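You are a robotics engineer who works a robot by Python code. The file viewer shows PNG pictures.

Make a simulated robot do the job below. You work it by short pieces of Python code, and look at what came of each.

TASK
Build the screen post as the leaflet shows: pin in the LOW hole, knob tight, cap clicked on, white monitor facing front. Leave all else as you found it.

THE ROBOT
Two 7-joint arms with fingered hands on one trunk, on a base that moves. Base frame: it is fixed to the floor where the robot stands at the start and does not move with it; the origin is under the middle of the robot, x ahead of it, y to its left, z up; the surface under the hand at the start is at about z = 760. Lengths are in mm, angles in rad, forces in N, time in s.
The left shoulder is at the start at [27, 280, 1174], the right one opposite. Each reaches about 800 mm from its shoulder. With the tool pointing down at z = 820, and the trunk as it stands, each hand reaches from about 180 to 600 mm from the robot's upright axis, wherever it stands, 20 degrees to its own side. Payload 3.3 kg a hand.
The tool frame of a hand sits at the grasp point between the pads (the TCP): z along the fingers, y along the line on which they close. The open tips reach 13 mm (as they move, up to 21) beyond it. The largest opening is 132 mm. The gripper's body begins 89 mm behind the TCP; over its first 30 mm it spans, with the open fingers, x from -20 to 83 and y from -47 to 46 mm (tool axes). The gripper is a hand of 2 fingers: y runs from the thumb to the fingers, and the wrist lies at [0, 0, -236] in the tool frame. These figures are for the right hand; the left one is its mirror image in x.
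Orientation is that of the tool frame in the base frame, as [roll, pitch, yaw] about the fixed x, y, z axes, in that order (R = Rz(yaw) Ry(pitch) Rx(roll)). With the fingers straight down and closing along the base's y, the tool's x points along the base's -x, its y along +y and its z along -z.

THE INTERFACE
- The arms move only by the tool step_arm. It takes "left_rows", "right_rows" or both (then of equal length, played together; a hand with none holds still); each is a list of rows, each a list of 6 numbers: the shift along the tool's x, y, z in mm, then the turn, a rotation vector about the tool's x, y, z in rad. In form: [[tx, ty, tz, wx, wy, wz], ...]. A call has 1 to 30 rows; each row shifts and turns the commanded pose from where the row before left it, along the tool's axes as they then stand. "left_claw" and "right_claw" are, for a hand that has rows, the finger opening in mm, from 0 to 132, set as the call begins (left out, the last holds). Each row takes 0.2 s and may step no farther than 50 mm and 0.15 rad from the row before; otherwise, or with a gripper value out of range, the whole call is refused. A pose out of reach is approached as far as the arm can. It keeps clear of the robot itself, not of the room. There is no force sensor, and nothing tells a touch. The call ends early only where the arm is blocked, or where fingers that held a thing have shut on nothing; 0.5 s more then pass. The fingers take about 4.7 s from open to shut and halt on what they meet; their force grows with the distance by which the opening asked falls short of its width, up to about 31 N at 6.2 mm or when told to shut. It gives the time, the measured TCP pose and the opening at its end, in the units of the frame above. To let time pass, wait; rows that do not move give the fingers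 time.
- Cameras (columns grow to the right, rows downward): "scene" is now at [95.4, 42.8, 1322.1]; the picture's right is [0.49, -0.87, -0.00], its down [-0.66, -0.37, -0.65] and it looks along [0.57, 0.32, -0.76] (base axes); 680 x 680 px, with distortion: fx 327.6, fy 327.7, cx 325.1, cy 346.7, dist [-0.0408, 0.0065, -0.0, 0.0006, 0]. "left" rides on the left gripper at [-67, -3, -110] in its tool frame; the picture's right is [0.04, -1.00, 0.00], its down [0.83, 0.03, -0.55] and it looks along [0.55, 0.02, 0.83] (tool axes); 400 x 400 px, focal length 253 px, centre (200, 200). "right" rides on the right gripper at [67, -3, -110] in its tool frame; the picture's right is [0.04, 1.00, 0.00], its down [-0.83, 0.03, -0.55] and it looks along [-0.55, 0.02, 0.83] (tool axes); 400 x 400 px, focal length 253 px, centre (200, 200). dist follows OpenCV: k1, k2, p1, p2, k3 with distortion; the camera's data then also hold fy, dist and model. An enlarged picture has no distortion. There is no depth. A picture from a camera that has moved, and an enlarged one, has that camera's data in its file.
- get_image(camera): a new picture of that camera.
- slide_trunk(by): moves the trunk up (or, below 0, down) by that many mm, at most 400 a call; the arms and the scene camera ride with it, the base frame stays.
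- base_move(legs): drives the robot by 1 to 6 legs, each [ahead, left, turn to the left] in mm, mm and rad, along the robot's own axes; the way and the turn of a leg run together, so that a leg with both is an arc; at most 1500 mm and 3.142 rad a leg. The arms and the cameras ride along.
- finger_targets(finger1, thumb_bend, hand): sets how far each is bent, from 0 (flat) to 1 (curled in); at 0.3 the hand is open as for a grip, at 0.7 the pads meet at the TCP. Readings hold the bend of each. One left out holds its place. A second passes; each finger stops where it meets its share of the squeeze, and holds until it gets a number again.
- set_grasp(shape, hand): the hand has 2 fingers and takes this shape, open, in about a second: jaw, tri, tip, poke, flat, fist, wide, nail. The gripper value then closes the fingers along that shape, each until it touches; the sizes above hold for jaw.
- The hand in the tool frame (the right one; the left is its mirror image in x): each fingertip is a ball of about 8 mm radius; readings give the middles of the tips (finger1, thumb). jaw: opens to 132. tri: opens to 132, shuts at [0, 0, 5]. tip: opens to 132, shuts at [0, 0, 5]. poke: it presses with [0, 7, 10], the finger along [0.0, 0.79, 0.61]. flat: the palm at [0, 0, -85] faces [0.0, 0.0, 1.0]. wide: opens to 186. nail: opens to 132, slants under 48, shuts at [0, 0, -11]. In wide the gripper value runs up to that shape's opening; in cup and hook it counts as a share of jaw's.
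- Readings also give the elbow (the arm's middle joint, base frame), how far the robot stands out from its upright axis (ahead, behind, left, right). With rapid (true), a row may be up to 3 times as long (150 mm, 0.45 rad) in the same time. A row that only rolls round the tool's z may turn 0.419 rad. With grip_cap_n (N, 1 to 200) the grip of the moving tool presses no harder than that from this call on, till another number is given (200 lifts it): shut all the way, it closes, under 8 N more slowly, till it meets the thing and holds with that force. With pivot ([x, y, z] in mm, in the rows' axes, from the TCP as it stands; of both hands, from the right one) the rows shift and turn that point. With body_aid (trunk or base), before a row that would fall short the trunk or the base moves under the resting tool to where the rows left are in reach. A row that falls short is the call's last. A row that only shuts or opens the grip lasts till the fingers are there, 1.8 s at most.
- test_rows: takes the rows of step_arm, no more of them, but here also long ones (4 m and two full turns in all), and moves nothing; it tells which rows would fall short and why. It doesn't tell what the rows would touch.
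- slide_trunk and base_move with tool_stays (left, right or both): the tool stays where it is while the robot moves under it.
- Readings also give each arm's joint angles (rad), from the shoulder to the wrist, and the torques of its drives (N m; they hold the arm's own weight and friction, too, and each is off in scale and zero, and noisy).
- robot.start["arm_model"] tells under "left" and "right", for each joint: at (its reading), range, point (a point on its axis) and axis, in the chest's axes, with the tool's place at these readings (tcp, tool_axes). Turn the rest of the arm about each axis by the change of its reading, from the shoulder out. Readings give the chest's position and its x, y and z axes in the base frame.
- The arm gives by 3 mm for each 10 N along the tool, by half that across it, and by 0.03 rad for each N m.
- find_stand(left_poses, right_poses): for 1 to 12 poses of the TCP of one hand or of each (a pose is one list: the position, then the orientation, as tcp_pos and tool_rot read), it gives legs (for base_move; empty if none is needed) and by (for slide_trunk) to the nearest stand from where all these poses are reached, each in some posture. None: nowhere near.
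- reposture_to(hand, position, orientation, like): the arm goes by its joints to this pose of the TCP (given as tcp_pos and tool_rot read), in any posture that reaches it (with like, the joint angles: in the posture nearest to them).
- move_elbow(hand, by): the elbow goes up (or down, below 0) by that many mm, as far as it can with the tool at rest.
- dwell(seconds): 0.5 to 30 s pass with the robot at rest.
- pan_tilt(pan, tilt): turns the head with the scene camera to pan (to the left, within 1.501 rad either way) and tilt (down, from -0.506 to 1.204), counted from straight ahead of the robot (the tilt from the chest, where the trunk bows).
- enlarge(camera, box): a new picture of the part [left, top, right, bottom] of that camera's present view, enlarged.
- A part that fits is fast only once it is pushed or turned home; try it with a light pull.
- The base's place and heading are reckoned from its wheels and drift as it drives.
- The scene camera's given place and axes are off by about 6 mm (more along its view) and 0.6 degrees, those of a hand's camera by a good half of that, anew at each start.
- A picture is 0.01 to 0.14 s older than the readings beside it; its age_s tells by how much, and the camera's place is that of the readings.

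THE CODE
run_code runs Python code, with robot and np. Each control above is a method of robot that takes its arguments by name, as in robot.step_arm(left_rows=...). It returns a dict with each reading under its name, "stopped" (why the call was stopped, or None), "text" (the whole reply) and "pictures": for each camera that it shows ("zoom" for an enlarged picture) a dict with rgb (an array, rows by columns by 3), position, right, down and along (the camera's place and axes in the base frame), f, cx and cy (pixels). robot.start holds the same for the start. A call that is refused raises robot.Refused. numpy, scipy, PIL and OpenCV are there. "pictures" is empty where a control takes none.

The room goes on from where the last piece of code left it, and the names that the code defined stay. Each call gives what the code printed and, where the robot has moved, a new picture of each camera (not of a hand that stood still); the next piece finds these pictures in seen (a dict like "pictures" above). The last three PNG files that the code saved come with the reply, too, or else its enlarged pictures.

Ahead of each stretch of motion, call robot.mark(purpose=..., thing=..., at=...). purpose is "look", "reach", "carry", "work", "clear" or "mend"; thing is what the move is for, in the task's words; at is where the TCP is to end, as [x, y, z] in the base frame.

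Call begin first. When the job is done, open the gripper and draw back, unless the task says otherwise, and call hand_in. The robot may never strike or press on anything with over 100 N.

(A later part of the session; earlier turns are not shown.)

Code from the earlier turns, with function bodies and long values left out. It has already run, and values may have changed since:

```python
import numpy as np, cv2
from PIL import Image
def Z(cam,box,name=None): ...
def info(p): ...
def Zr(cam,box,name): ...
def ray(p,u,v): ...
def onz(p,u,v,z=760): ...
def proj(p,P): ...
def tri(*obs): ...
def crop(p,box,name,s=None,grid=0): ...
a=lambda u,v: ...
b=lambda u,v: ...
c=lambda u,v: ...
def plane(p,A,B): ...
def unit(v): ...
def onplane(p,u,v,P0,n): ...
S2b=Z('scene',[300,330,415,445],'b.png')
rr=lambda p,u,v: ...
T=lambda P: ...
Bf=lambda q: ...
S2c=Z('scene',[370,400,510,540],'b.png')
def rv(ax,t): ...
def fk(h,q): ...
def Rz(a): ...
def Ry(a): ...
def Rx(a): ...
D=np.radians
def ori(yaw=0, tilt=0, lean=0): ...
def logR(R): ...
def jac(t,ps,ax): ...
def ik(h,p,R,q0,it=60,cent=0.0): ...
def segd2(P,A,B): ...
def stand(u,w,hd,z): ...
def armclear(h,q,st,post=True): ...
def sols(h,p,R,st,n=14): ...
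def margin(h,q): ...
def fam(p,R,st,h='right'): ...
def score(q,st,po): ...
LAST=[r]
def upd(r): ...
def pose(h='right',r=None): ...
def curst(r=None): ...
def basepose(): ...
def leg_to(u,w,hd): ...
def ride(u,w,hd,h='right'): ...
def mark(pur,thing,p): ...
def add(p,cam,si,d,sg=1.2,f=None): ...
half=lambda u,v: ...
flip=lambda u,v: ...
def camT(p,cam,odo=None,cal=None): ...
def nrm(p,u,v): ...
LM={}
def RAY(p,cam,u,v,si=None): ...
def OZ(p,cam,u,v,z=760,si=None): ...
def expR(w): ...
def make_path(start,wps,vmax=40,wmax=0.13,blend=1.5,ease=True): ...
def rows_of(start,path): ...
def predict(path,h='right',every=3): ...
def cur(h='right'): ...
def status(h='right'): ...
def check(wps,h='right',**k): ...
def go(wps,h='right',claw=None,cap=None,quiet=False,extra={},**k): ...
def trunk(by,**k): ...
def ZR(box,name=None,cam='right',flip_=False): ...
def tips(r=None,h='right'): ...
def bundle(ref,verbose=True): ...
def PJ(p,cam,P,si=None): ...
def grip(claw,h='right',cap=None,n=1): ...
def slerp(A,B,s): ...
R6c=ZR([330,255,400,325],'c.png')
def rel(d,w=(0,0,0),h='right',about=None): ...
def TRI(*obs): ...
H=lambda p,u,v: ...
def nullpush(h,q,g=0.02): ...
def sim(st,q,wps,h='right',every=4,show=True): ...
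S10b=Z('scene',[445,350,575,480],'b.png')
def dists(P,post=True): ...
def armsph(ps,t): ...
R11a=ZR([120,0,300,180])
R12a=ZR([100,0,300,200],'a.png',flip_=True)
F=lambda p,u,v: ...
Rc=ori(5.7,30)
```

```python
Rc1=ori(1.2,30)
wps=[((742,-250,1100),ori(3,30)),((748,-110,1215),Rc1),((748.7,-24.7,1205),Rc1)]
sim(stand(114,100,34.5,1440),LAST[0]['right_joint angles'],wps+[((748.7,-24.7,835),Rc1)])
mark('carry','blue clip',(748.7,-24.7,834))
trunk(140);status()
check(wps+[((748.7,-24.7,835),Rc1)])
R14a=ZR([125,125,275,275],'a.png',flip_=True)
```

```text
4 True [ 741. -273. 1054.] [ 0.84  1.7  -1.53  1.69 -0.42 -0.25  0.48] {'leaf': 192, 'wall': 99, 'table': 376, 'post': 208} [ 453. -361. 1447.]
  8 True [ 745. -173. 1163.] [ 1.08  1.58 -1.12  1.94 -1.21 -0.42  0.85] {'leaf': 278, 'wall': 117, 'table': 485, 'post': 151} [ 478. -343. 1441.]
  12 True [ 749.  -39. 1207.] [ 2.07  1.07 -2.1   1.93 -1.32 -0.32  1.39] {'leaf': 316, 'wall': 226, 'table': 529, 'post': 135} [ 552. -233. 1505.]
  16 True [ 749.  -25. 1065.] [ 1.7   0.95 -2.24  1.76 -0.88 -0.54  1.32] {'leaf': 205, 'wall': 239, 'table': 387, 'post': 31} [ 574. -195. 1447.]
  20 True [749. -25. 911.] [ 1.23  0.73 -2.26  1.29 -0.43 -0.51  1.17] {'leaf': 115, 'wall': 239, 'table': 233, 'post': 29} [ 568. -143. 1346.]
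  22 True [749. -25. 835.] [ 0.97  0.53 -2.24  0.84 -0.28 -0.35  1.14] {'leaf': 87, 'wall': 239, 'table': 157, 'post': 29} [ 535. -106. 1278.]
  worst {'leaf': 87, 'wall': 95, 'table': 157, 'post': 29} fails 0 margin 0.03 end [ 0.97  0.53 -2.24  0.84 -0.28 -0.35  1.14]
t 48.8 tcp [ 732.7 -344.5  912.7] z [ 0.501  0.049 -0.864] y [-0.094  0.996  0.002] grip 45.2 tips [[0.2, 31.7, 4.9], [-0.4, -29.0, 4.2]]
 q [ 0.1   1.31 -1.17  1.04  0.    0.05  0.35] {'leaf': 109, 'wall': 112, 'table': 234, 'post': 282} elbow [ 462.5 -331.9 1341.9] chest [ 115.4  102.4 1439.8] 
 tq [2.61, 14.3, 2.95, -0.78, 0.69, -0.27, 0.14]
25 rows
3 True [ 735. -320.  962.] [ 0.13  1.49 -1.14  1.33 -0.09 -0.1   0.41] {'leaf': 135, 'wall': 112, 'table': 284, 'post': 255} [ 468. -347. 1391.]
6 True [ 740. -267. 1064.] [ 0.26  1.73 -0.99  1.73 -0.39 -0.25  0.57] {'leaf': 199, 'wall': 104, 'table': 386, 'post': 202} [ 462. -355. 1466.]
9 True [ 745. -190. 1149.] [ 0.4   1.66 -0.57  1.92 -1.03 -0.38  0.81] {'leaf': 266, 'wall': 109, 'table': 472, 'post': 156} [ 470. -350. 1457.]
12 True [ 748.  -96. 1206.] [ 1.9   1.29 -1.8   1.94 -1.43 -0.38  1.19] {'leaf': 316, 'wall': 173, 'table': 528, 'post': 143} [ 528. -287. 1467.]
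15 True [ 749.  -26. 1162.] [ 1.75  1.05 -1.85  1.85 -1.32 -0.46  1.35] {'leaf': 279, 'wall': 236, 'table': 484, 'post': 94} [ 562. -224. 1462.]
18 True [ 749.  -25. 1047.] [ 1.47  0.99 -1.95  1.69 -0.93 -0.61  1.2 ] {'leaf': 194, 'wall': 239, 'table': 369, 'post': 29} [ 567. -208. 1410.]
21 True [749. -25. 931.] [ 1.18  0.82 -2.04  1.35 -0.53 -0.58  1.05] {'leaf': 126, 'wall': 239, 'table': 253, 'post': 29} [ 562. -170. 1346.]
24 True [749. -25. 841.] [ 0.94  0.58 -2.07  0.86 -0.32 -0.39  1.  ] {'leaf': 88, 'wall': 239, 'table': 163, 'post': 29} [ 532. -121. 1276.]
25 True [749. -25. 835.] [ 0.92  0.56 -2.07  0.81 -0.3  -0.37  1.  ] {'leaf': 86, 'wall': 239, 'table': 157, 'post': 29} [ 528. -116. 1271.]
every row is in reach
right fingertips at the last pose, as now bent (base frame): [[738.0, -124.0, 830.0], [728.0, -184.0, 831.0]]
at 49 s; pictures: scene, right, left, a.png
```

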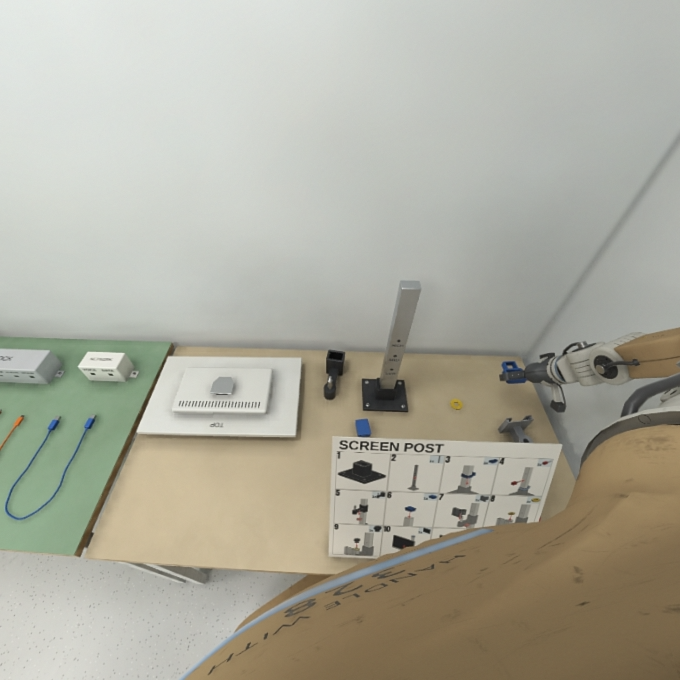

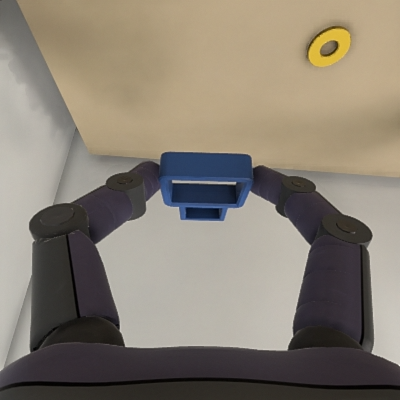

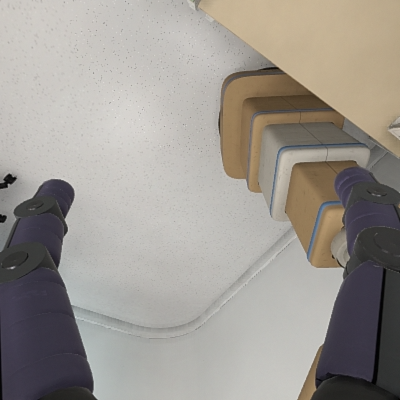

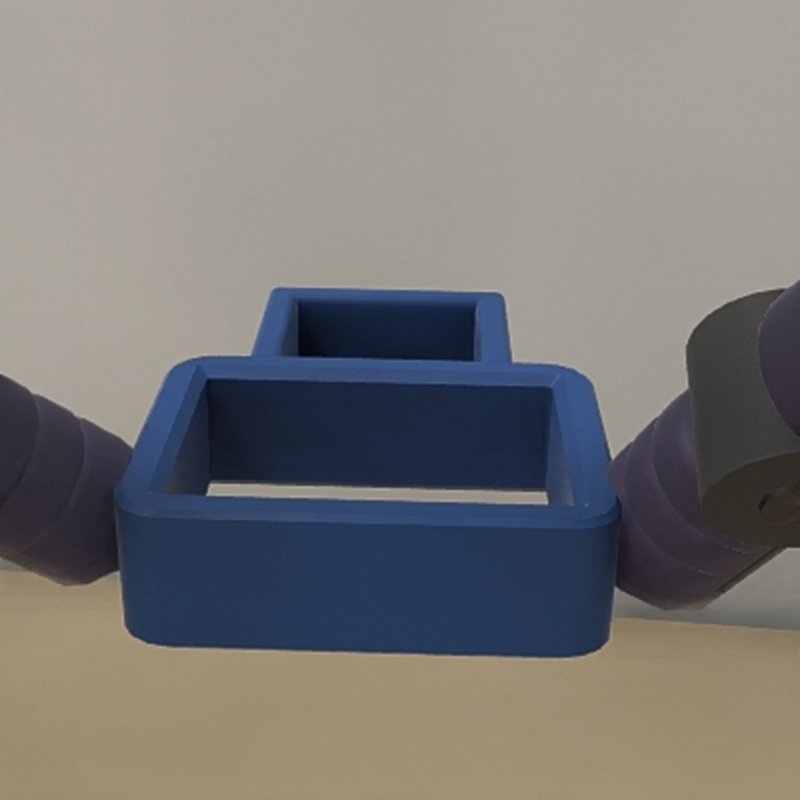

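```python
wps=[((775,-235,1060),ori(3,30)),((775,-105,1212),Rc1),((748.7,-25.5,1198),Rc1)]
check(wps)
go(wps,vmax=38)
R15a=ZR([125,105,275,255],'a.png',flip_=True)
S15a=Z('scene',[380,245,440,305],'b.png')
```

```text
15 rows
3 True [ 746. -310.  959.] [ 0.19  1.45 -1.12  1.3  -0.15 -0.1   0.38] {'leaf': 141, 'wall': 117, 'table': 281, 'post': 243} [ 471. -343. 1382.]
6 True [ 770. -240. 1052.] [ 0.41  1.56 -0.94  1.6  -0.58 -0.3   0.5 ] {'leaf': 214, 'wall': 114, 'table': 374, 'post': 167} [ 475. -346. 1422.]
9 True [ 775. -165. 1141.] [ 0.69  1.44 -0.7   1.75 -1.2  -0.47  0.72] {'leaf': 279, 'wall': 133, 'table': 464, 'post': 123} [ 495. -327. 1410.]
12 True [ 766.  -80. 1203.] [ 1.82  1.22 -1.74  1.84 -1.41 -0.39  1.16] {'leaf': 322, 'wall': 191, 'table': 525, 'post': 130} [ 540. -268. 1465.]
15 True [ 749.  -26. 1198.] [ 1.82  1.05 -1.78  1.87 -1.44 -0.4   1.37] {'leaf': 309, 'wall': 235, 'table': 520, 'post': 127} [ 561. -224. 1474.]
every row is in reach
right fingertips at the last pose, as now bent (base frame): [[739.0, -123.0, 1193.0], [729.0, -184.0, 1194.0]]
t 52.7 tcp [ 749.   -22.8 1198. ] z [ 0.498  0.01  -0.867] y [-0.03   1.    -0.006] grip 45.2 tips [[0.2, 31.7, 4.9], [-0.4, -29.0, 4.2]]
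 err [ 0.3  2.7 -0. ] [-6.  2.  9.]
 q [ 1.88  1.06 -1.86  1.89 -1.41 -0.38  1.38] {'leaf': 308, 'wall': 234, 'table': 520, 'post': 128} elbow [ 554.3 -221.2 1484. ] chest [ 116.9  104.4 1440.6] 
 tq [10.33, -2.63, 6.35, 0.11, 0.06, -0.35, 0.04]
at 53 s; pictures: scene, right, a.png, b.png
```

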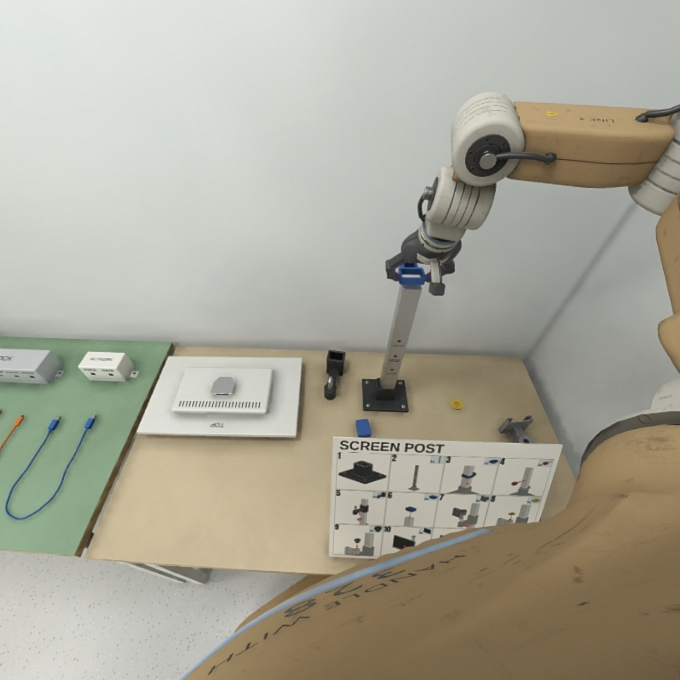

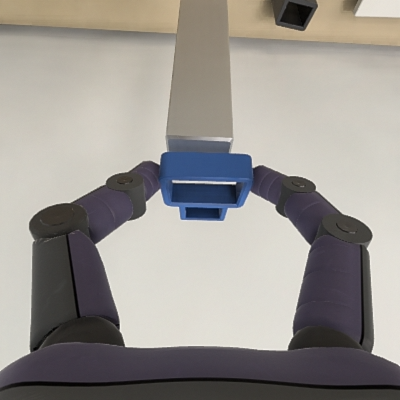

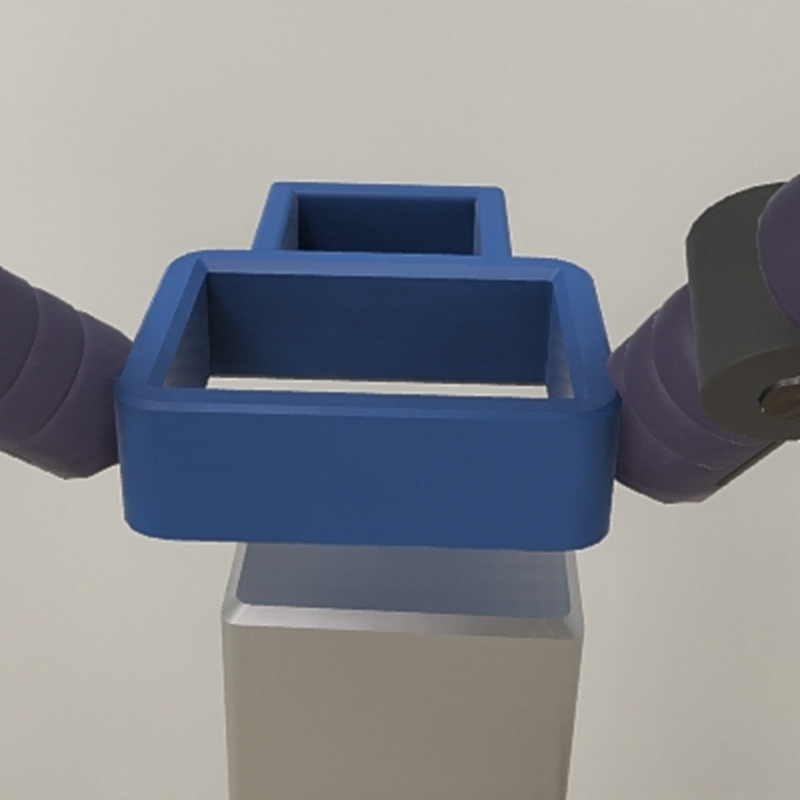

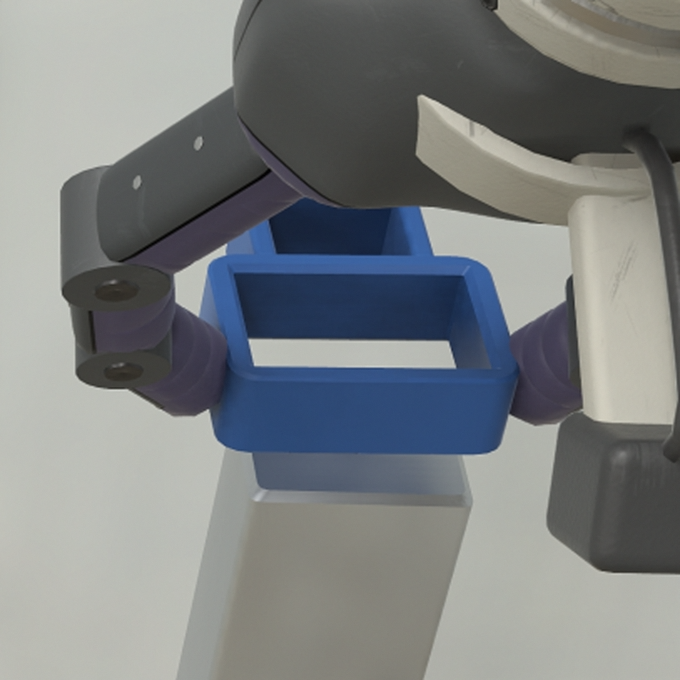

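```python
zt=pose()[0][2]-0.1
c4=np.array([OZ(*F(R15a,*uv),zt) for uv in [(196,258),(566,267),(592,406),(146,397)]]);print(c4,c4.mean(0))
print([OZ(*F(R15a,*uv),1167.7) for uv in [(222,623),(583,639)]])
c5=np.array([OZ(S15a,'scene',*uv,zt) for uv in [(223,264),(470,266),(502,373),(249,371)]]);print(c5,c5.mean(0))
print([OZ(S15a,'scene',*uv,1167.7) for uv in [(247,501),(473,506)]])
```

```text
[[ 773.     2.7 1197.9]
 [ 775.5  -41.4 1197.9]
 [ 743.4  -42.4 1197.9]
 [ 740.6    1.2 1197.9]] [ 758.125  -19.975 1197.9  ]
[array([ 743.7,   -4.7, 1167.7]), array([ 744.7,  -44.2, 1167.7])]
[[ 772.9    2.2 1197.9]
 [ 775.1  -41.7 1197.9]
 [ 743.8  -43.1 1197.9]
 [ 741.6    0.4 1197.9]] [ 758.35  -20.55 1197.9 ]
[array([ 744.4,   -4.8, 1167.7]), array([ 745.6,  -45. , 1167.7])]
at 53 s; pictures: none, as the robot has not moved
```

```python
tp,tR=pose();ringT=tR.T@(np.array([758.2,-20.2,zt-14])-tp)
def held(v,h='right'): p,R=pose(h);return p+R@v
go([rel((-.5,-4.3,-11),(0.004,0,D(-1.5)),about=(758.2,-20.2,zt-14))],vmax=6,blend=.5)
e=np.array([757.6,-24.4])-held(ringT)[:2];print('off',e,held(ringT))
if np.abs(e).max()<2.5:
    go([rel((e[0],e[1],-3)),rel((e[0],e[1],-26))],vmax=7,blend=.5)
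    print(held(ringT))
R16a=ZR([125,105,275,255],'a.png',flip_=True)
```

```text
t 54.4 tcp [ 747.8  -29.2 1187.3] z [ 0.493  0.001 -0.87 ] y [-0.     1.     0.001] grip 45.2 tips [[0.2, 31.7, 4.9], [-0.4, -29.0, 4.2]]
 err [-0.2  0.4  0.3] [-3.  8.  5.]
 q [ 1.93  1.06 -1.98  1.9  -1.34 -0.38  1.42] {'leaf': 300, 'wall': 233, 'table': 511, 'post': 119} elbow [ 555.9 -226.1 1488. ] chest [ 117.   104.4 1441. ] 
 tq [10.21, -3.22, 5.96, 0.3, -0.05, -0.43, 0.09]
off [0.605 2.39 ] [ 756.995  -26.79  1173.169]
t 55.7 tcp [ 747.1  -27.1 1159.1] z [ 0.493  0.001 -0.87 ] y [-0.     1.     0.001] grip 45.0 tips [[0.2, 31.7, 4.9], [-0.4, -29.0, 4.2]]
 err [-1.6  0.1 -1.9] [-3.  8.  5.]
 q [ 1.91  1.03 -2.08  1.89 -1.24 -0.42  1.42] {'leaf': 276, 'wall': 239, 'table': 484, 'post': 96} elbow [ 559.1 -219.  1483.3] chest [ 116.4  104.4 1440. ] 
 tq [10.28, -2.84, 5.8, 0.29, -0.11, -0.43, 0.07]
[ 756.219  -24.693 1144.969]
at 56 s; pictures: scene, right, a.png
```

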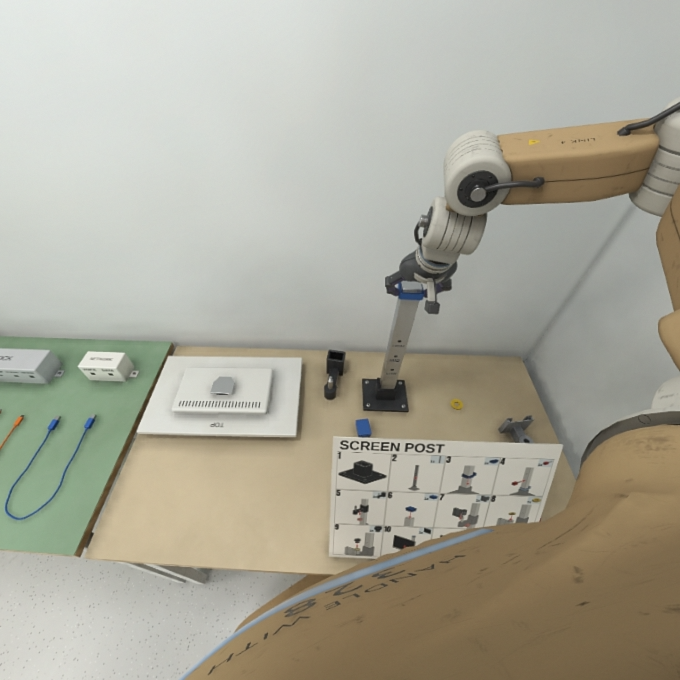

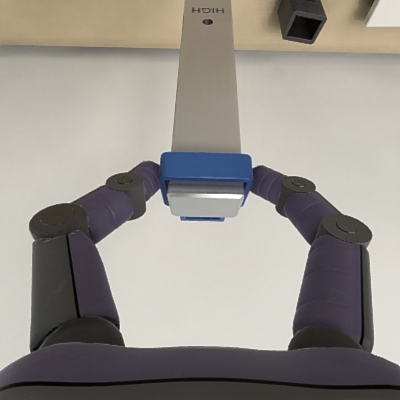

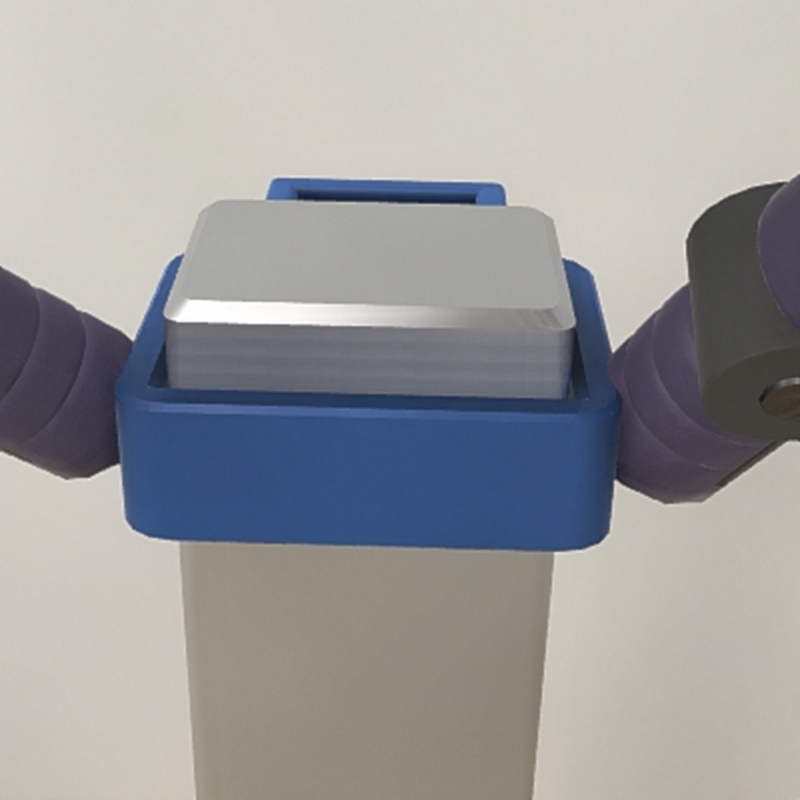

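```python
tc=np.mean(tips(),0)
a1=rel((1,0,-60),(0,-D(2.5),0),about=tc);a2=(a1[0]+[0,-.3,834.5-a1[0][2]],a1[1])
go([a1,a2],vmax=22)
R17a=ZR([125,95,275,245],'a.png',flip_=True)
```

```text
t 59.6 tcp [747.9 -26.2 833.4] z [ 0.536  0.001 -0.844] y [-0.003  1.    -0.001] grip 45.1 tips [[0.2, 31.7, 4.9], [-0.4, -29.0, 4.2]]
 err [-1.5  1.3 -1.1] [-5.  1.  8.]
 q [ 0.92  0.57 -2.11  0.87 -0.26 -0.45  1.04] {'leaf': 75, 'wall': 246, 'table': 154, 'post': 36} elbow [ 528.6 -118.2 1274.1] chest [ 117.1  105.8 1439.4] 
 tq [7.92, 3.13, 2.01, 1.23, -0.64, 0.24, 0.1]
at 60 s; pictures: scene, right, a.png
```

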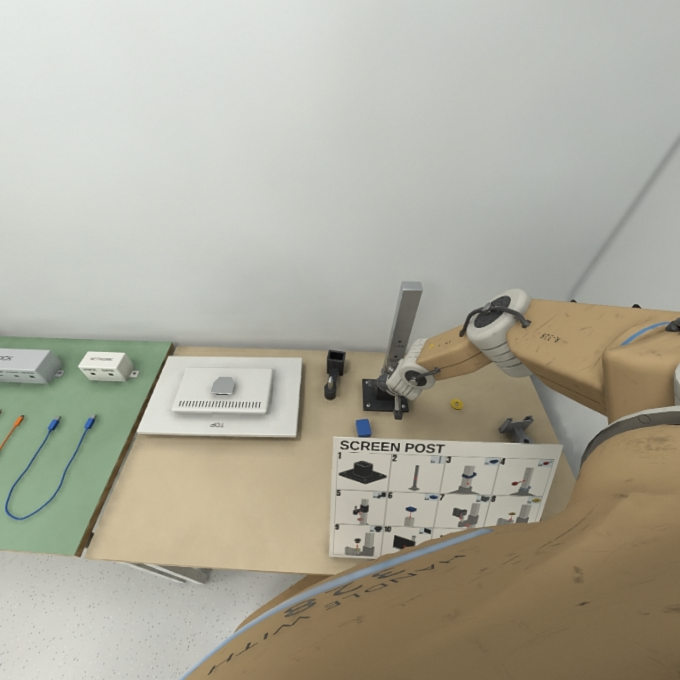

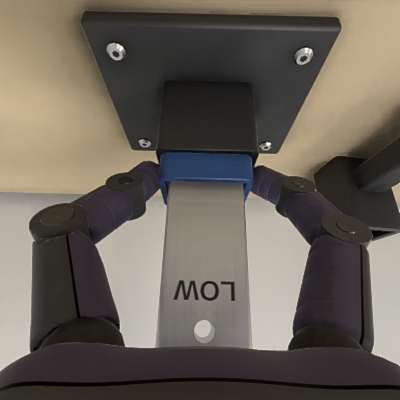

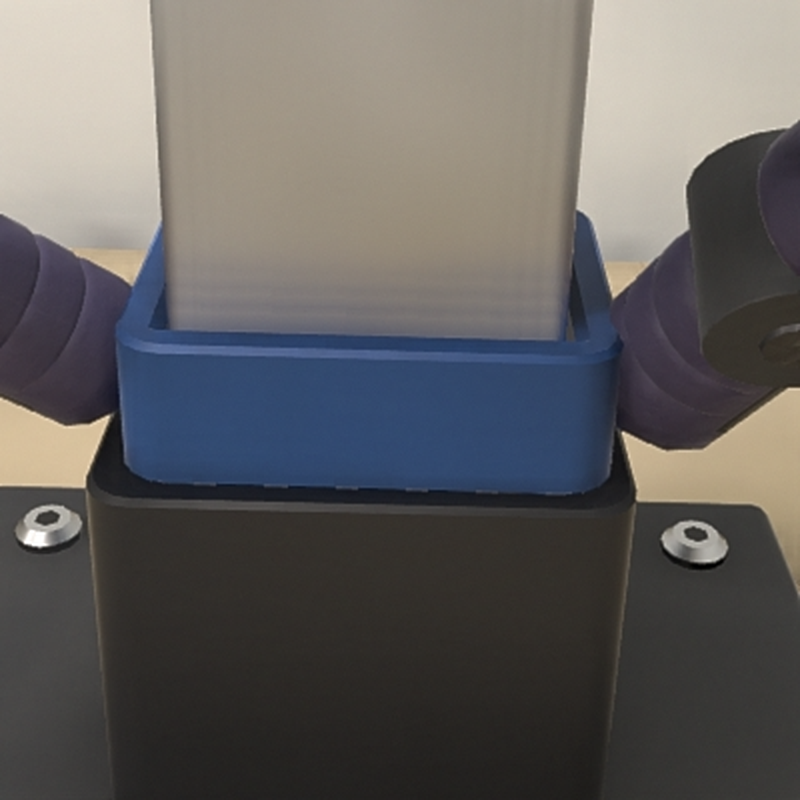

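```python
R17b=ZR([168,283,238,353],'a.png',flip_=True)
R17=robot.get_image(camera='right')['pictures']['right']
crop(S2b,(470,480,630,660),'b.png')
crop(R17,(90,20,330,160),'c.png')
for z in (778,780,782):print(z,[OZ(S2b,'scene',*uv,z,0) for uv in [(525,578),(573,579),(577,627),(527,627)]])
print([OZ(S2b,'scene',*uv,760.5,0) for uv in [(528,648),(573,647)]])
print([OZ(S2b,'scene',*uv,770,0) for uv in [(547,497),(548,562),(548,580)]])
print('knob',OZ(S2b,'scene',523,374,785,0),'leaf BR',OZ(S2c,'scene',110,329,762,0))
```

```text
b.png scale 5 origin 470 480
c.png scale 3 origin 90 20
778 [array([ 449.2, -344. ,  778. ]), array([ 440.8, -365.2,  778. ]), array([ 418.3, -355.1,  778. ]), array([ 426.4, -333.1,  778. ])]
780 [array([ 448.3, -343.2,  780. ]), array([ 440. , -364.4,  780. ]), array([ 417.6, -354.3,  780. ]), array([ 425.6, -332.4,  780. ])]
782 [array([ 447.5, -342.5,  782. ]), array([ 439.2, -363.6,  782. ]), array([ 416.8, -353.5,  782. ]), array([ 424.9, -331.6,  782. ])]
[array([ 423.5, -335. ,  760.5]), array([ 416.6, -355.3,  760.5])]
[array([ 488. , -377.9,  770. ]), array([ 456.2, -361.5,  770. ]), array([ 447.7, -357. ,  770. ])]
knob [ 548.7 -393.9  785. ] leaf BR [ 345.2 -304.3  762. ]
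at 60 s; pictures: a.png, b.png, c.png
```

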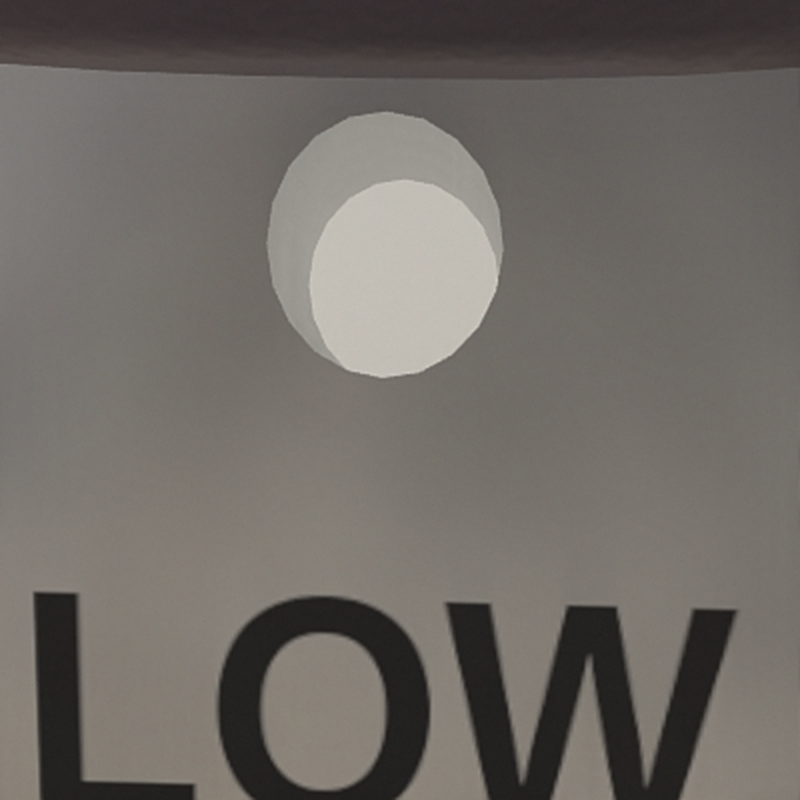

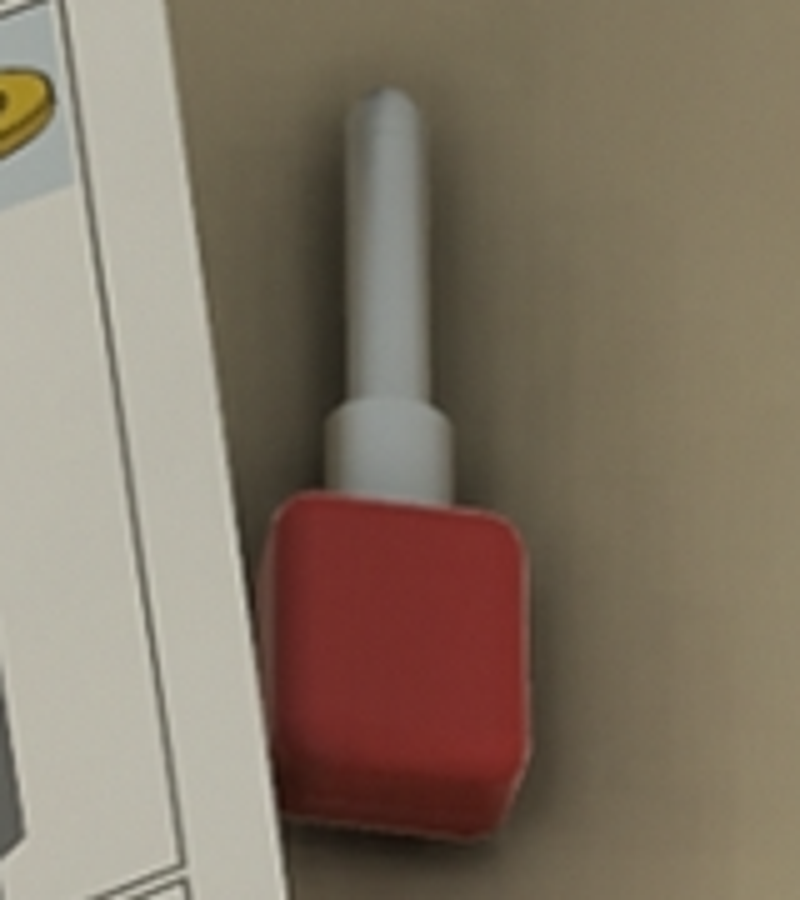

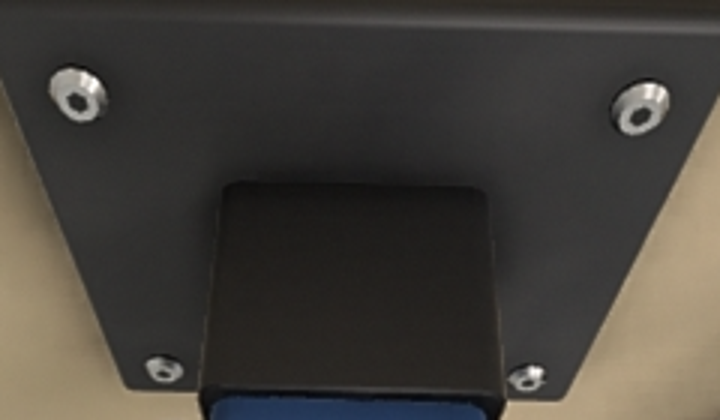

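```python
add(R17b,'right',2,dict(LOW9=(385,246)),4,flip)
add(R17a,'right',2,dict(bBL=(47,517),bBR=(695,533)),2,flip)
add(R17,'right',2,dict(bFR=(78,102),bFL=(640,117)),.5,lambda u,v:(90+(u+.5)/3,20+(v+.5)/3))
bundle(2,['bFL','bFR','bBL','bBR','LOW9','HIGH9','topFR'])
tp,tR=pose();o,Rc_=camT(R17,'right');CO=tR.T@(o-tp);CRt=tR.T@Rc_;print(CO)
def toolpt(u,v,x):
    d=CRt@np.r_[(u-200)/252.7,(v-200)/252.7,1];return (CO+d*(x-CO[0])/d[0]).round(1)
print('66',toolpt(40,222,11),toolpt(101,181,9),'35',toolpt(60,215,11),toolpt(128,181,9),toolpt(333,222,11),toolpt(284,182,9),'132',toolpt(38,223,11),toolpt(48,180,9))
def handsph(op):
    a=op/2+8.5;S=[]
    for s in (1,-1):
        ky=np.interp(op,[0,35,66,132],[42,52,60,62]);dy=np.interp(op,[0,35,66,132],[24,39,53,76])
        ch=[(a,5,9),(dy,-12,11),(ky,-36,14),(35,-85,15)]
        for A,B in zip(ch,ch[1:]):
            for t in (0,.33,.66):v=np.array(A)*(1-t)+np.array(B)*t;S.append([0,s*v[0],v[1],v[2]])
        S+=[[0,s*27,-100,22],[0,s*15,-118,27]]
    S+=[[0,0,-100,24],[0,0,-140,38],[0,0,-175,38],[-33,0,-97,11],[-33,0,-120,11],[45,0,-128,11],[71,-3,-126,20]]
    return np.array(S,float)
def handclear(p,R,op,post=True):
    S=handsph(op);return {k:int((v-S[:,3]).min()) for k,v in dists(np.array(p)+S[:,:3]@R.T,post).items()}
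pinc=np.array([433.5,-349.5,770.])
for tilt in (15,25,35):
  for lean in (10,20,30):
    R_=ori(-26,tilt,lean);p_=pinc-5*R_[:,2];out=[]
    for z in (1340,1390,1440):
        st=stand(114,100,34.5,z);ss=fam(p_,R_,st);out.append(int(max(score(q,st,1) for q in ss)) if ss else None)
    print(tilt,lean,handclear(p_,R_,38),out)
```

```text
rms 0.5335618637266579 {'scene': array([-1.4,  0.2, 10. ,  7.7, -7.5, -6.9]), 'right': array([-1.8,  3.8, -7.3, -4.3,  1. ,  2.2]), 'left': array([ 0., -0., -0., -0.,  0.,  0.])} {0: array([3.181, 3.074, 0.012]), 1: array([1.346, 0.261, 0.001])}
bFL [717.6  25.2 772.4]; bFR [720.1 -74.9 772. ]; bBL [797.6  26.9 772.5]; bBR [800.  -73.3 772.3]; LOW9 [745.  -24.6 904.5]; HIGH9 [ 745.8  -24.7 1013.7]; topFR [ 746.2  -44.4 1167.7]; 
[  68.704   -3.845 -118.702]
66 [ 11.  -57.7 -49.7] [  9.  -47.6 -16.6] 35 [ 11.  -52.7 -45.4] [  9.  -35.4 -15.7] [ 11.   48.2 -44.6] [  9.   39.2 -11.6] 132 [ 11.  -58.1 -50.3] [  9.  -71.6 -17.3]
15 10 {'leaf': -14, 'wall': 106, 'table': -5, 'post': 384} [22, 22, 22]
15 20 {'leaf': -6, 'wall': 97, 'table': -9, 'post': 392} [43, 43, 43]
15 30 {'leaf': 2, 'wall': 72, 'table': -10, 'post': 402} [24, 40, 26]
25 10 {'leaf': -14, 'wall': 109, 'table': -5, 'post': 386} [22, 22, 22]
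25 20 {'leaf': -10, 'wall': 106, 'table': -9, 'post': 394} [40, 40, 40]
25 30 {'leaf': -1, 'wall': 90, 'table': -10, 'post': 402} [52, 57, 29]
35 10 {'leaf': -14, 'wall': 112, 'table': -5, 'post': 388} [24, 24, 24]
35 20 {'leaf': -14, 'wall': 109, 'table': -9, 'post': 396} [38, 38, 38]
35 30 {'leaf': -5, 'wall': 108, 'table': -11, 'post': 402} [49, 51, None]
at 60 s; pictures: none, as the robot has not moved
```

```python
def handsph(op):
    a=op/2+8.5;S=[]
    for s in (1,-1):
        ky=np.interp(op,[0,35,66,132],[42,51,58,58]);dy=np.interp(op,[0,35,66,132],[23,37,48,72])
        ch=[(a,5,8.5),(dy,-15,11.5),(ky,-47,14),(35,-85,15)]
        for A,B in zip(ch,ch[1:]):
            for t in (0,.33,.66):v=np.array(A)*(1-t)+np.array(B)*t;S.append([0,s*v[0],v[1],v[2]])
        S+=[[0,s*33,-88,16],[0,s*25,-100,22],[0,s*12,-118,27]]
    S+=[[0,0,-100,24],[0,0,-140,37],[0,0,-160,37],[0,0,-185,40],[0,0,-210,42],[0,0,-236,47],[-33,0,-97,11],[-33,0,-120,11],[45,0,-128,11],[71,-3,-126,20]]
    return np.array(S,float)
def leafR(P):
    Q=P[:,[0,2]];dw=np.maximum(0,-303.5-P[:,1])
    d2=np.minimum(segd2(Q,(345,761),(498,1023)),segd2(Q,(535,761),(498,1023)));return np.hypot(d2,dw)
for tilt in (8,14):
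  for lean in (0,7):
    for off in (0,8,16,24):
        R_=ori(-26,tilt,lean);p_=pinc+[0,0,2]-5*R_[:,2]-off*R_[:,1]*[1,1,0];S=handsph(22+2*off+10);P=p_+S[:,:3]@R_.T;d=leafR(P)-S[:,3]
        print(tilt,lean,off,'hollow',d.min().round(),S[d.argmin()],'solid',(dists(P)['leaf']-S[:,3]).min().round(),'maxw',(P[:,1]+S[:,3])[:24].max().round())
```

```text
8 0 0 hollow 1.0 [   0.   12. -118.   27.] solid -14.0 maxw -287.0
8 0 8 hollow 6.0 [   0.   25. -100.   22.] solid -14.0 maxw -291.0
8 0 16 hollow 11.0 [   0.   25. -100.   22.] solid -10.0 maxw -295.0
8 0 24 hollow 17.0 [   0.   25. -100.   22.] solid -3.0 maxw -302.0
8 7 0 hollow 9.0 [   0.   25. -100.   22.] solid -12.0 maxw -293.0
8 7 8 hollow 15.0 [   0.   25. -100.   22.] solid -8.0 maxw -297.0
8 7 16 hollow 21.0 [   0.   25. -100.   22.] solid -4.0 maxw -301.0
8 7 24 hollow 27.0 [  0.    42.82 -72.08  14.66] solid 3.0 maxw -308.0
14 0 0 hollow -7.0 [   0.   25. -100.   22.] solid -14.0 maxw -285.0
14 0 8 hollow -1.0 [   0.   25. -100.   22.] solid -14.0 maxw -289.0
14 0 16 hollow 5.0 [   0.   25. -100.   22.] solid -12.0 maxw -293.0
14 0 24 hollow 12.0 [   0.   25. -100.   22.] solid -6.0 maxw -299.0
14 7 0 hollow 2.0 [   0.   25. -100.   22.] solid -14.0 maxw -291.0
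14 7 8 hollow 9.0 [   0.   25. -100.   22.] solid -10.0 maxw -295.0
14 7 16 hollow 16.0 [  0.  33. -88.  16.] solid -7.0 maxw -298.0
14 7 24 hollow 21.0 [  0.    42.82 -72.08  14.66] solid 0.0 maxw -305.0
at 60 s; pictures: none, as the robot has not moved
```

```python
def handcheck(wps,op,start=None,**k):
    worst={}
    for i,(p_,R_) in enumerate(make_path(start or cur(),wps,**k)):
        for k_,v in handclear(p_,R_,op).items():
            if v<worst.get(k_,(999,))[0]:worst[k_]=(v,i)
    print('hand',worst)
Rp=ori(-26,11,7)
wps=[((690,-35,930),ori(0,30)),((625,-260,1040),ori(-12,20,4)),((500,-405,990),ori(-24,12,7)),((424,-385,835),Rp)]
check(wps+[((430,-349,777),Rp)]);handcheck(wps,64)
```

```text
24 rows
3 True [720. -31. 881.] [ 1.06  0.75 -2.1   1.29 -0.38 -0.64  1.08] {'leaf': 69, 'wall': 270, 'table': 202, 'post': 60} [ 552. -157. 1314.]
6 True [675. -87. 955.] [ 1.22  1.11 -2.1   1.79 -0.54 -0.77  1.13] {'leaf': 86, 'wall': 216, 'table': 280, 'post': 104} [ 546. -244. 1374.]
9 True [ 646. -189. 1005.] [ 1.34  1.56 -2.1   2.   -0.58 -0.62  0.97] {'leaf': 106, 'wall': 117, 'table': 335, 'post': 174} [ 476. -343. 1419.]
12 True [ 602. -285. 1029.] [ 1.36  1.93 -2.05  2.02 -0.62 -0.39  0.78] {'leaf': 113, 'wall': 65, 'table': 363, 'post': 268} [ 385. -394. 1443.]
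15 True [ 530. -369. 1002.] [ 1.34  2.12 -2.25  1.88 -0.42 -0.17  0.6 ] {'leaf': 94, 'wall': 52, 'table': 338, 'post': 375} [ 328. -407. 1453.]
18 True [ 469. -397.  928.] [ 1.89  2.45 -2.47  1.62 -0.66 -0.2   0.18] {'leaf': 82, 'wall': 53, 'table': 265, 'post': 433} [ 243. -392. 1351.]
20 False [ 438. -386.  858.] [ 2.14  2.54 -2.55  1.36 -0.72 -0.2  -0.05] {'leaf': 73, 'wall': 50, 'table': 206, 'post': 444} [ 241. -367. 1295.]
21 False [ 430. -374.  824.] [ 2.12  2.54 -2.55  1.39 -0.42 -0.09  0.07] {'leaf': 74, 'wall': 51, 'table': 224, 'post': 427} [ 238. -368. 1299.]
22 False [ 428. -362.  798.] [ 2.16  2.54 -2.55  1.36 -0.38  0.02  0.12] {'leaf': 65, 'wall': 53, 'table': 226, 'post': 410} [ 244. -364. 1290.]
23 False [ 429. -353.  783.] [ 2.56  2.54 -2.55  0.77 -0.88 -0.18 -0.44] {'leaf': 53, 'wall': 43, 'table': 138, 'post': 431} [ 303. -324. 1233.]
24 False [ 430. -349.  777.] [ 2.36  2.54 -2.55  1.11 -0.6   0.08  0.01] {'leaf': 55, 'wall': 49, 'table': 188, 'post': 402} [ 271. -346. 1258.]
every row is in reach
right fingertips at the last pose, as now bent (base frame): [[381.0, -395.0, 777.0], [345.0, -444.0, 771.0]]
hand {'leaf': (15, 21), 'wall': (52, 16), 'table': (54, 21), 'post': (9, 0)}
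at 60 s; pictures: scene
```

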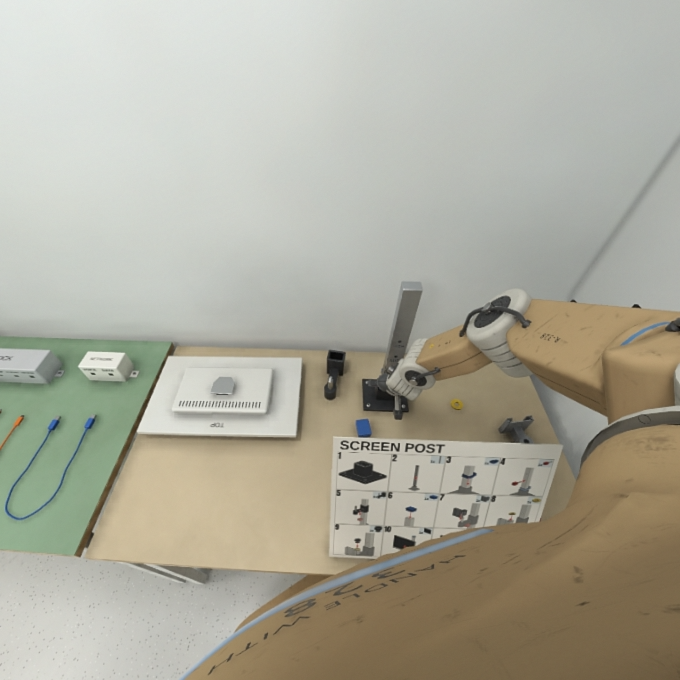

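```python
wps=[((700,-32,890),ori(0,28)),((690,-290,885),ori(-14,16,4)),((570,-412,880),ori(-20,11,5)),((450,-405,860),Rp),((424,-385,830),Rp)]
check(wps+[((430,-349,777),Rp)]);handcheck(wps,64)
```

```text
22 rows
3 True [716. -38. 871.] [ 1.04  0.75 -2.1   1.26 -0.37 -0.59  1.08] {'leaf': 70, 'wall': 269, 'table': 194, 'post': 60} [ 550. -158. 1310.]
6 True [ 696. -131.  888.] [ 1.07  1.03 -2.14  1.44 -0.31 -0.48  1.04] {'leaf': 83, 'wall': 227, 'table': 218, 'post': 98} [ 542. -233. 1344.]
9 True [ 691. -246.  886.] [ 1.    1.21 -2.19  1.29 -0.18 -0.17  1.  ] {'leaf': 96, 'wall': 178, 'table': 220, 'post': 186} [ 519. -281. 1359.]
12 True [ 638. -342.  883.] [ 0.82  1.34 -2.24  1.22  0.02  0.02  1.04] {'leaf': 67, 'wall': 127, 'table': 220, 'post': 293} [ 492. -316. 1366.]
15 True [ 548. -406.  876.] [ 0.51  1.37 -2.31  1.21  0.38  0.03  1.17] {'leaf': 65, 'wall': 61, 'table': 214, 'post': 384} [ 468. -336. 1361.]
18 True [ 447. -394.  845.] [ 0.21  1.22 -2.34  1.28  0.69 -0.24  1.26] {'leaf': 66, 'wall': 57, 'table': 183, 'post': 383} [ 447. -333. 1319.]
21 True [ 429. -353.  783.] [ 0.15  1.   -2.28  1.1   0.61 -0.32  1.36] {'leaf': 22, 'wall': 97, 'table': 120, 'post': 361} [ 429. -304. 1262.]
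22 True [ 430. -349.  777.] [ 0.15  0.98 -2.28  1.08  0.6  -0.32  1.38] {'leaf': 17, 'wall': 101, 'table': 115, 'post': 360} [ 428. -301. 1258.]
every row is in reach
right fingertips at the last pose, as now bent (base frame): [[381.0, -395.0, 777.0], [345.0, -444.0, 771.0]]
hand {'leaf': (15, 19), 'wall': (42, 14), 'table': (49, 19), 'post': (9, 0)}
at 60 s; pictures: scene
```

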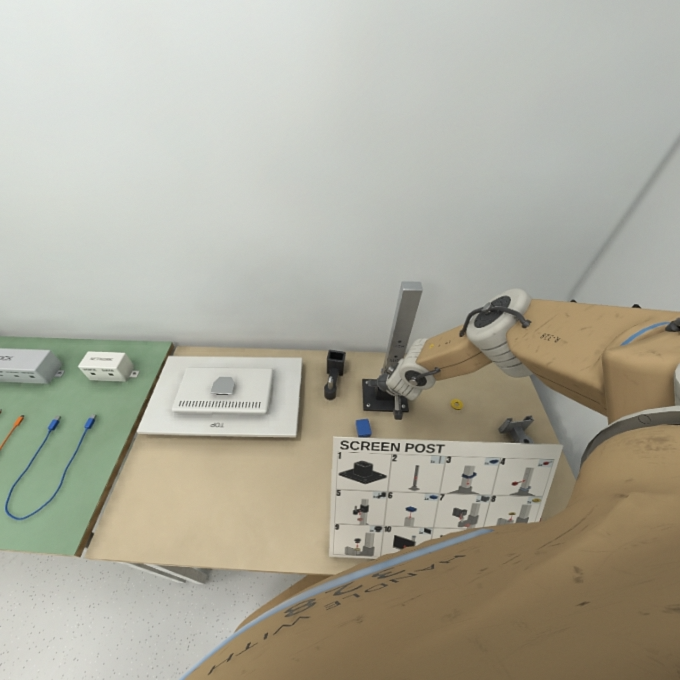

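```python
mark('clear','blue clip',(700,-32,890))
grip(60)
mark('reach','pin',(430,-349,777))
wps=[((698,-30,892),ori(0,28)),((690,-290,885),ori(-14,16,4)),((570,-412,880),ori(-20,11,5)),((450,-405,860),Rp),((424,-388,830),Rp)]
go(wps)
R18=robot.get_image(camera='right')['pictures']['right']
Image.fromarray(R18['rgb'][::-1,::-1]).resize((800,800),Image.LANCZOS).save('a.png')
```

```text
t 60.5 tcp [746.2 -27.8 832.8] z [ 0.532 -0.006 -0.847] y [ 0.003  1.    -0.006] grip 60.8 tips [[0.1, 38.3, 5.3], [-0.1, -38.0, 4.6]]
 err [-3.3 -0.2 -1.7] [-10.   6.   2.]
 q [ 0.91  0.57 -2.11  0.87 -0.27 -0.45  1.04] {'leaf': 74, 'wall': 247, 'table': 153, 'post': 37} elbow [ 525.8 -119.  1271.6] chest [ 116.8  105.5 1439.3] 
 tq [10.88, 2.45, 2.61, -0.54, 0.12, -0.34, 0.04]
t 64.9 tcp [ 421.2 -391.2  832.2] z [ 0.219  0.02  -0.976] y [0.434 0.894 0.115] grip 60.7 tips [[0.5, 38.0, 5.6], [0.2, -38.8, 4.4]]
 err [-2.8 -3.2  2.2] [-5.  5.  2.]
 q [ 0.01  1.19 -2.11  1.26  0.66 -0.25  1.19] {'leaf': 73, 'wall': 58, 'table': 169, 'post': 400} elbow [ 426.3 -340.4 1310. ] chest [ 115.2  101.8 1440.4] 
 tq [-1.73, 11.78, -1.68, 0.64, 0.0, -0.15, 0.02]
at 65 s; pictures: scene, right, a.png
```

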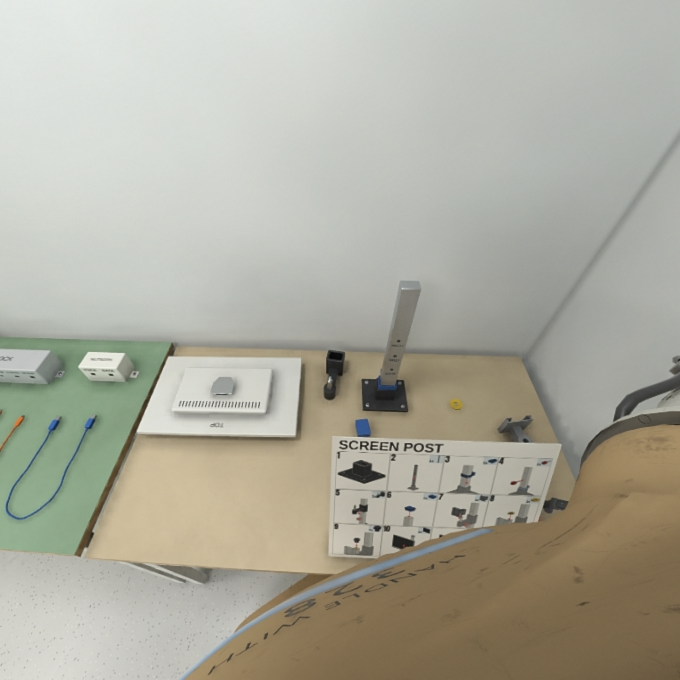

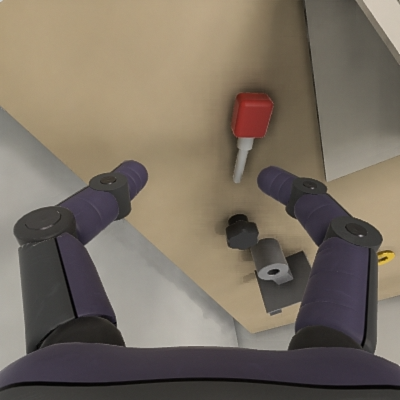

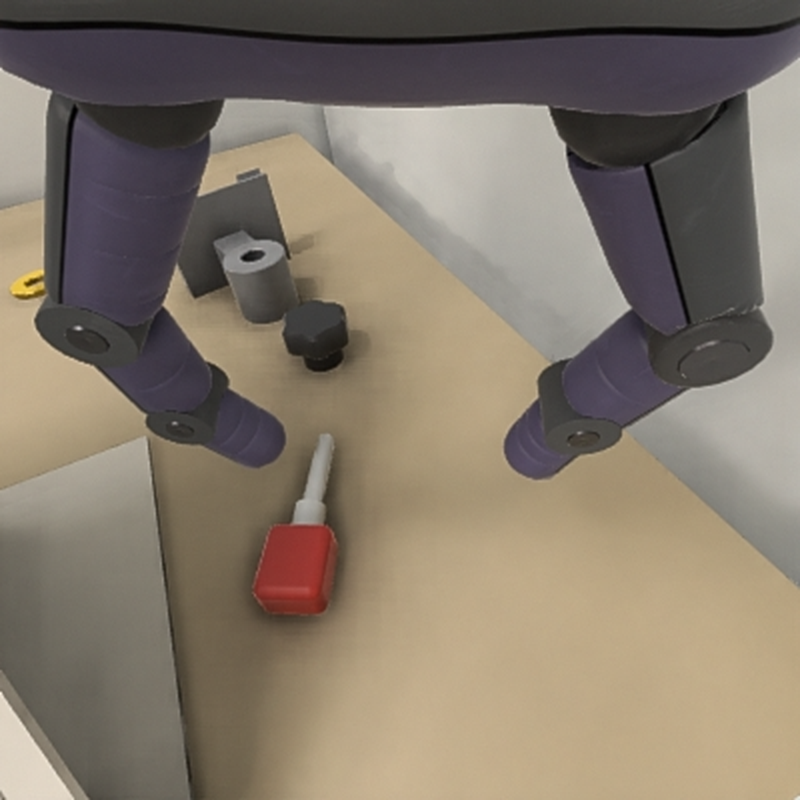

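```python
R18a=ZR([195,80,305,190],'a.png',flip_=True)
R18b=ZR([210,205,325,320],'b.png',flip_=True)
R18c=ZR([290,0,400,110],'c.png',flip_=True)
```

```text
at 65 s; pictures: a.png, b.png, c.png
```

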